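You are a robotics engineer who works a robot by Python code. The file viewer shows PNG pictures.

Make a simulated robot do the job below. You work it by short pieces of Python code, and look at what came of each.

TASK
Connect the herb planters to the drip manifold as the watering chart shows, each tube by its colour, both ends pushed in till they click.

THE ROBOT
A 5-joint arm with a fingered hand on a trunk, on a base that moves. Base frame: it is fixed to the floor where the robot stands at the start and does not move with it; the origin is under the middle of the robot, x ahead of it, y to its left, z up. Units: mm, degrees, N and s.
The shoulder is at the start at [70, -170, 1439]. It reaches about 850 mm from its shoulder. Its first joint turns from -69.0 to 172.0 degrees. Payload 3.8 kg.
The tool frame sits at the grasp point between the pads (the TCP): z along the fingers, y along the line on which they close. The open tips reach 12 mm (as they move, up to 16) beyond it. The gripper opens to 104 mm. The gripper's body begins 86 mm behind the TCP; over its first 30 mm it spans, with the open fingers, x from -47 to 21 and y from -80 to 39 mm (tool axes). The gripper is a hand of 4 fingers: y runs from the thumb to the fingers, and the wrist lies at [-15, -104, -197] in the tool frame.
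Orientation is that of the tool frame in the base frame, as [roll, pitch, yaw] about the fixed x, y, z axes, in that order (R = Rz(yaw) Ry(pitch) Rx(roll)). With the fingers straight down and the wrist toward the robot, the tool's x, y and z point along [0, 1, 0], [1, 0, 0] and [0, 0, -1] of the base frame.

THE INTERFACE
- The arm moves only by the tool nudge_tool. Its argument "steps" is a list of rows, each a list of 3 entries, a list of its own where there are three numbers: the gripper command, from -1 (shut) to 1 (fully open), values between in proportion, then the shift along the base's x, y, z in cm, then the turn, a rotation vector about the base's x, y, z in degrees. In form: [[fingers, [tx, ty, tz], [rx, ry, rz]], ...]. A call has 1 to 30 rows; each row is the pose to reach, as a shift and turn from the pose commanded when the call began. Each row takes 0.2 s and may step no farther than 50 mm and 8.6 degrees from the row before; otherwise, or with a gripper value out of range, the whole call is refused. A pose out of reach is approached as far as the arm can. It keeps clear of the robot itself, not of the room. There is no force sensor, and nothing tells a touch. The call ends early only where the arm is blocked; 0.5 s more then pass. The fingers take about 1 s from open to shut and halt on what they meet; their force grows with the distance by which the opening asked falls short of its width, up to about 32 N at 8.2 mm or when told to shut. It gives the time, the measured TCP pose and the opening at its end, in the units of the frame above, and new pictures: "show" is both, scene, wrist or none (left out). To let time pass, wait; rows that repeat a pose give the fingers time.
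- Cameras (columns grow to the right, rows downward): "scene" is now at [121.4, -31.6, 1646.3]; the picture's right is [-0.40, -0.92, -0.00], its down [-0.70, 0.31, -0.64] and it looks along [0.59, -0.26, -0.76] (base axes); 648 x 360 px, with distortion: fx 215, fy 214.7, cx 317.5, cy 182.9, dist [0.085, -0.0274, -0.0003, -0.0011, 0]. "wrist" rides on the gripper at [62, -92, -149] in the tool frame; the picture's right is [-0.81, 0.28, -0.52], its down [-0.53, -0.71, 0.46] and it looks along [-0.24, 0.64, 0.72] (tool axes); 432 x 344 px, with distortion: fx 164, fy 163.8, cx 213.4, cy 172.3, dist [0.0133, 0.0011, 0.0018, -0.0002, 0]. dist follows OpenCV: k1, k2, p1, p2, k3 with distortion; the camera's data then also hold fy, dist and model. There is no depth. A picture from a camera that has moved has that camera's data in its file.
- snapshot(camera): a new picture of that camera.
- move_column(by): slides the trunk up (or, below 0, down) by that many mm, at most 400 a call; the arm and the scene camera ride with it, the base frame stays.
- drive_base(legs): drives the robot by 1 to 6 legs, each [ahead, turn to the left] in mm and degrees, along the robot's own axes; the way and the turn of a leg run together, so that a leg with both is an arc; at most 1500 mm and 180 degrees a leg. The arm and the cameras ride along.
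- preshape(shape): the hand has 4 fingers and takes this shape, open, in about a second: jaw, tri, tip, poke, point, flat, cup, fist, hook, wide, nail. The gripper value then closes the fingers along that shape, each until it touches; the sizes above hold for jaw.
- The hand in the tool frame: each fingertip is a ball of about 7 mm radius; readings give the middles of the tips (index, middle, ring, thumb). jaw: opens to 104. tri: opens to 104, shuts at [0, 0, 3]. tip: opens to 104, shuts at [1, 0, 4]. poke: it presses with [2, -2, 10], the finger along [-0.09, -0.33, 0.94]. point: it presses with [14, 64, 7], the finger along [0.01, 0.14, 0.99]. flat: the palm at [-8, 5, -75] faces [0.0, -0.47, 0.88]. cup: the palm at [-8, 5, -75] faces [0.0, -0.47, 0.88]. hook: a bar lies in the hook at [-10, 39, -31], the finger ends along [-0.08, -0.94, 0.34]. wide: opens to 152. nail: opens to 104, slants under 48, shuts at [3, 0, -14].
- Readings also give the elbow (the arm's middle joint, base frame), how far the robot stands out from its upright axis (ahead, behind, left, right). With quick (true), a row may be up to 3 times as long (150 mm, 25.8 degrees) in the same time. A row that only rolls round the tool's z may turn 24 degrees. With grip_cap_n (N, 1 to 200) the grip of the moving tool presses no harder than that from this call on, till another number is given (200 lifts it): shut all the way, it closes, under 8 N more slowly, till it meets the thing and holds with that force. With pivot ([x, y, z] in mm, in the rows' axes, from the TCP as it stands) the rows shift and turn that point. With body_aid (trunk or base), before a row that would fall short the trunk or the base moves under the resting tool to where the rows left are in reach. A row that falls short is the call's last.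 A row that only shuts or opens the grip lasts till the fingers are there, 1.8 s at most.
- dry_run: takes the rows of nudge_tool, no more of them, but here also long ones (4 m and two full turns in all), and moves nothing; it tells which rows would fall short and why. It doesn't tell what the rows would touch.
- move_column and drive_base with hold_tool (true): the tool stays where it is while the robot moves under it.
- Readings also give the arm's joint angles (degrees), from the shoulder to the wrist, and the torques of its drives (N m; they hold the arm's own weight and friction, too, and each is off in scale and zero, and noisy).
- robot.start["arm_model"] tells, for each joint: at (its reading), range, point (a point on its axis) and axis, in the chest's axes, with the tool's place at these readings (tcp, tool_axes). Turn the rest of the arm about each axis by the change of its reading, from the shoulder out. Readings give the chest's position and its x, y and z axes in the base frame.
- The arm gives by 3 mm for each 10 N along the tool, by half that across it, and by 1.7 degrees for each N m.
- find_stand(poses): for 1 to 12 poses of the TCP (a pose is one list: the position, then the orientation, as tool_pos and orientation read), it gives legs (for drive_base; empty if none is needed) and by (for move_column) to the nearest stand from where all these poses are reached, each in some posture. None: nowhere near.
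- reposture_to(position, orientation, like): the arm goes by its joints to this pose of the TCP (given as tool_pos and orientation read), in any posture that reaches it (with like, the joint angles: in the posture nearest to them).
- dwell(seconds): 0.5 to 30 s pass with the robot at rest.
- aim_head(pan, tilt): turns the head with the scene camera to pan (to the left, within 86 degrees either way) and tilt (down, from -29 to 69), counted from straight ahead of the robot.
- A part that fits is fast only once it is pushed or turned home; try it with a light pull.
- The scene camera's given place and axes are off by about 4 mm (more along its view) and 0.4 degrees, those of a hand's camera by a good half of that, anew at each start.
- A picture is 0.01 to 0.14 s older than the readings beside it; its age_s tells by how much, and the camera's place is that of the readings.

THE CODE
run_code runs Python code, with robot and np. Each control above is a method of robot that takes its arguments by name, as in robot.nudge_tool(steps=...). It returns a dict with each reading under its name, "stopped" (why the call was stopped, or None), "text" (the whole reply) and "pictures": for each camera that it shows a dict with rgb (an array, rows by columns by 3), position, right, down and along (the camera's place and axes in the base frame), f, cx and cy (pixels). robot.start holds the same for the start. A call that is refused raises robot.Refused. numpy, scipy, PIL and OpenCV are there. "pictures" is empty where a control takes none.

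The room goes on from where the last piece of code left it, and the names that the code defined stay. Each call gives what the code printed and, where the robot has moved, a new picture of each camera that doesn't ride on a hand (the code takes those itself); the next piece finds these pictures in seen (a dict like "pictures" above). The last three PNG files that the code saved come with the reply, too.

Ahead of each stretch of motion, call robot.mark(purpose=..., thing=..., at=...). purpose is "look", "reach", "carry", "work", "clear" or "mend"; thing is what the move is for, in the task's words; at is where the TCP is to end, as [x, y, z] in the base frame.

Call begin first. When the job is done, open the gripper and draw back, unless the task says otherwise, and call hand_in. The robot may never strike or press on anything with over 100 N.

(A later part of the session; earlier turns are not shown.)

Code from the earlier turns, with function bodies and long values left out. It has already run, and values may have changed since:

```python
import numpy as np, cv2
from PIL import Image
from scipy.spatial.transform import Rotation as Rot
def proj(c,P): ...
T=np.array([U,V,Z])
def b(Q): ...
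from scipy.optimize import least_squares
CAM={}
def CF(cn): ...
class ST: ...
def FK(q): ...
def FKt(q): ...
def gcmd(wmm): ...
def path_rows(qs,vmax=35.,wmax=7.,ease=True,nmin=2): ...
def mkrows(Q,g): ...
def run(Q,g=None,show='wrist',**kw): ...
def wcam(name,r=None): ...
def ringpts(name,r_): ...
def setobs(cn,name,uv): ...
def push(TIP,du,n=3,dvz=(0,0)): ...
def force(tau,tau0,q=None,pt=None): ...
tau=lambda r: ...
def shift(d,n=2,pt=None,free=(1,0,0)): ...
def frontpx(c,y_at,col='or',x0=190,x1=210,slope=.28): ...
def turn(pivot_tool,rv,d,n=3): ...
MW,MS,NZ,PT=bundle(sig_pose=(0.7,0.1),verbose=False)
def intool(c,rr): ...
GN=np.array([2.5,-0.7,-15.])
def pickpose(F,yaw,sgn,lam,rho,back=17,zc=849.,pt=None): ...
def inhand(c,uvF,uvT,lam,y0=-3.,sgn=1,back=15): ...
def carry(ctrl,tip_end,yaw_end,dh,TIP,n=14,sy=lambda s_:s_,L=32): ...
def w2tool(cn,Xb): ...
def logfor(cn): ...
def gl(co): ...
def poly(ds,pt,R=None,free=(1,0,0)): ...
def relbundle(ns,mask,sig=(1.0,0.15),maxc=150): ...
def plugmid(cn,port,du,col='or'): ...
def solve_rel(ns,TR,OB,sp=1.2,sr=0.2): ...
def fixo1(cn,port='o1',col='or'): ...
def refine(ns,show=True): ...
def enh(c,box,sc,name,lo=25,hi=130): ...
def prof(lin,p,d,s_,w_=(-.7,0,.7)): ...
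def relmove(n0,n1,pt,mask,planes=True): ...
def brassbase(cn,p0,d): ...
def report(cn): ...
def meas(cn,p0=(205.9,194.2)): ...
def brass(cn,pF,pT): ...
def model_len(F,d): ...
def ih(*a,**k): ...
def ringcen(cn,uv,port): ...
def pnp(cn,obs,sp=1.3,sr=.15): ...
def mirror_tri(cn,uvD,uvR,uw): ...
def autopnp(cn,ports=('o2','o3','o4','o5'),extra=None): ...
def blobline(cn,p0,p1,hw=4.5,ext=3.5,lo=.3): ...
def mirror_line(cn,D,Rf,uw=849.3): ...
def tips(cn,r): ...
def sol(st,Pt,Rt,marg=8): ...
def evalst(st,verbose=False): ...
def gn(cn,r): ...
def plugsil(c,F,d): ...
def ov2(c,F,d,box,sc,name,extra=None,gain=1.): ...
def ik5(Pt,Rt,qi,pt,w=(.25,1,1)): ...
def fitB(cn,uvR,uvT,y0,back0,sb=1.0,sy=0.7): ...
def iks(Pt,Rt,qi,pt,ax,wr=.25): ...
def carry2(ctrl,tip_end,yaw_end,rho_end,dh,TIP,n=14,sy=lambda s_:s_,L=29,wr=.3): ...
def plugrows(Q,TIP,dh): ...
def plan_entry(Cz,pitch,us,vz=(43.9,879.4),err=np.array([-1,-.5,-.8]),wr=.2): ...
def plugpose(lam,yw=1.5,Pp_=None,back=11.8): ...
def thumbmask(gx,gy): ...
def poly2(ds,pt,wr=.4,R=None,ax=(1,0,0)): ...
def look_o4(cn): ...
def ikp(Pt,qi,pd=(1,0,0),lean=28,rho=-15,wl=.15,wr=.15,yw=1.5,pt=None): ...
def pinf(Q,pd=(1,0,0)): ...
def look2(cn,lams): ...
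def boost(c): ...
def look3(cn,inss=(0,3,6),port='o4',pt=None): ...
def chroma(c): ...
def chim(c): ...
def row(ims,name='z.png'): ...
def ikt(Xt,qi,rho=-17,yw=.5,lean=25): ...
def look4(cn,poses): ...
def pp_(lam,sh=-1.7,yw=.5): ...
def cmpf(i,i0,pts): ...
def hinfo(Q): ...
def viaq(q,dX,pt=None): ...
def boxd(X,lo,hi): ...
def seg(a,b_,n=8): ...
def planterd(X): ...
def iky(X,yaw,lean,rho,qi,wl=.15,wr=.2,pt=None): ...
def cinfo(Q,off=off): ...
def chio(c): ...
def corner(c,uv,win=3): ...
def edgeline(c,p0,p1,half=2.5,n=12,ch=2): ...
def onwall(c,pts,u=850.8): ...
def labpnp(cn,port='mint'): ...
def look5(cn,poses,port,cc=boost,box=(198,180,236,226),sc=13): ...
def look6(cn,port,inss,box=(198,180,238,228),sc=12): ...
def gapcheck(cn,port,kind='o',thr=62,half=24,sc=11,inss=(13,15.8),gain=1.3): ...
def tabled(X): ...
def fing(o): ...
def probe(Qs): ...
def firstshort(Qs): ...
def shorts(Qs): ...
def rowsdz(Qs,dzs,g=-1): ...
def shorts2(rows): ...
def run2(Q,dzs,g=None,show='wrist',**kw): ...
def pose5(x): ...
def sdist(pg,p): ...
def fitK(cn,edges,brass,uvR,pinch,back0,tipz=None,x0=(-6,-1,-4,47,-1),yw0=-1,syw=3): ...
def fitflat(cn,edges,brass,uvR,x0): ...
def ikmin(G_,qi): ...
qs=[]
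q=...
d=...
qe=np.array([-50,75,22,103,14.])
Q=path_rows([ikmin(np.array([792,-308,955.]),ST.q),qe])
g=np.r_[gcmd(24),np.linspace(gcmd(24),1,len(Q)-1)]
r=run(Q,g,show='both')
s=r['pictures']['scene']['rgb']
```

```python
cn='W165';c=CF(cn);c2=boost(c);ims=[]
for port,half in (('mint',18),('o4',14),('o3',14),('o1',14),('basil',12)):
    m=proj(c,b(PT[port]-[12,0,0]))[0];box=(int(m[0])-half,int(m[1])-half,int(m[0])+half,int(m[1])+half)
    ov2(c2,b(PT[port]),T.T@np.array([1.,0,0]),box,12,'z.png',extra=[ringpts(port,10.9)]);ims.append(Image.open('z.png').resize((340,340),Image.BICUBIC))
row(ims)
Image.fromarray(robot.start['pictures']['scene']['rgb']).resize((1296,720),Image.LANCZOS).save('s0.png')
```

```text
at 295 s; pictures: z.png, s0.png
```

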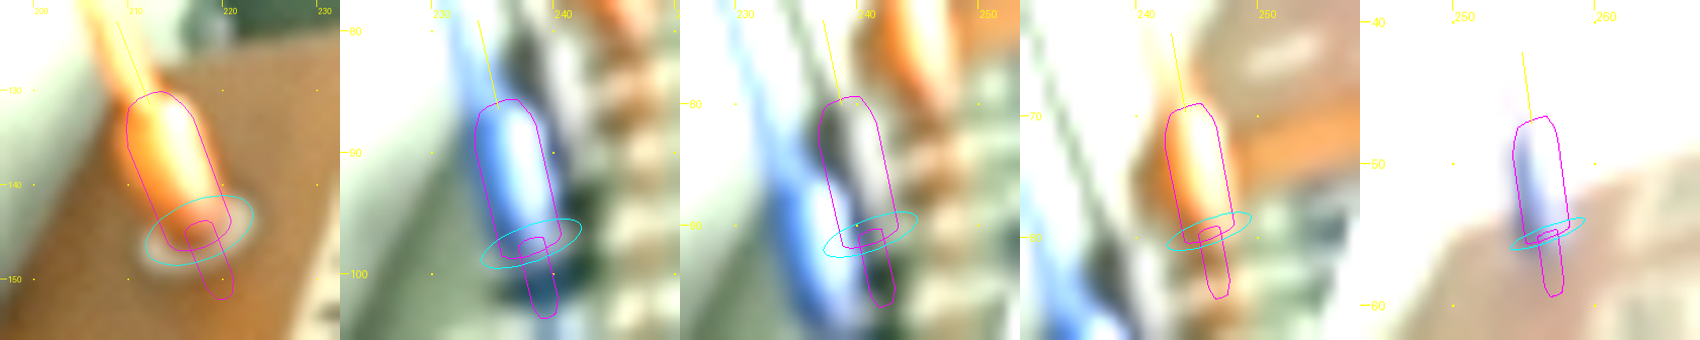

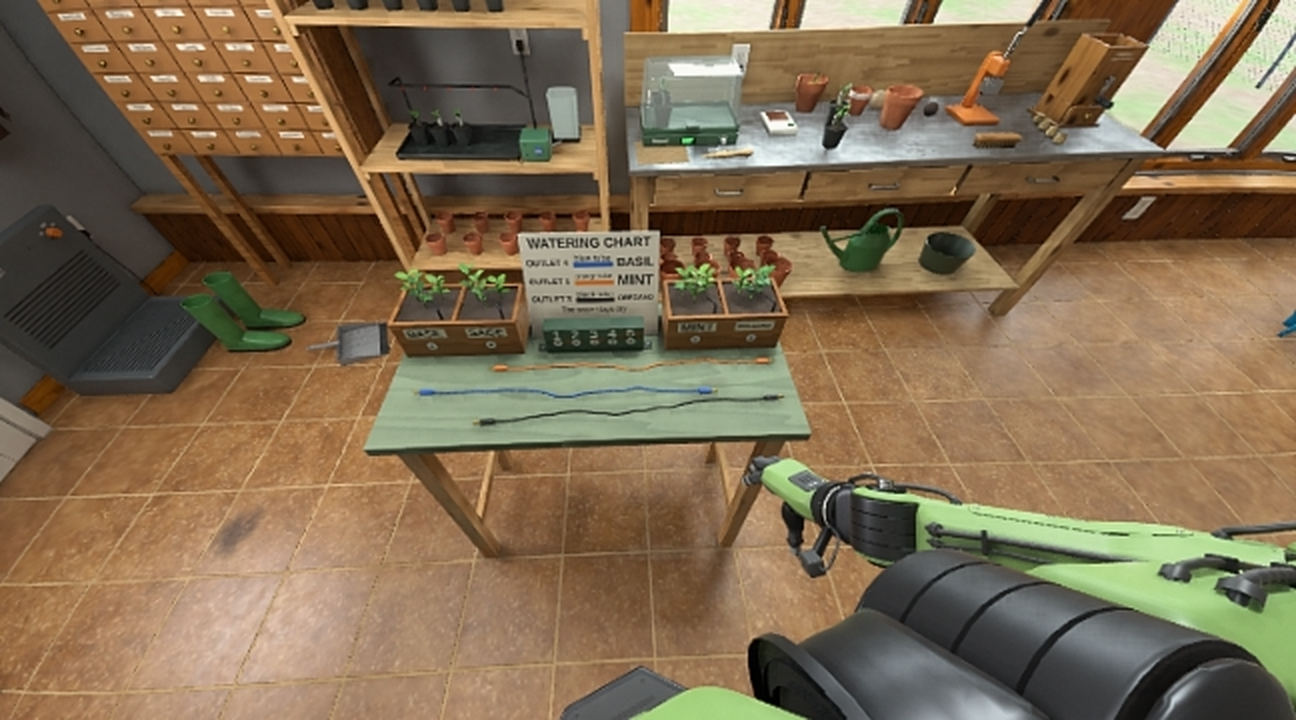

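Request:
hand_in()

```text
Handed in.
```

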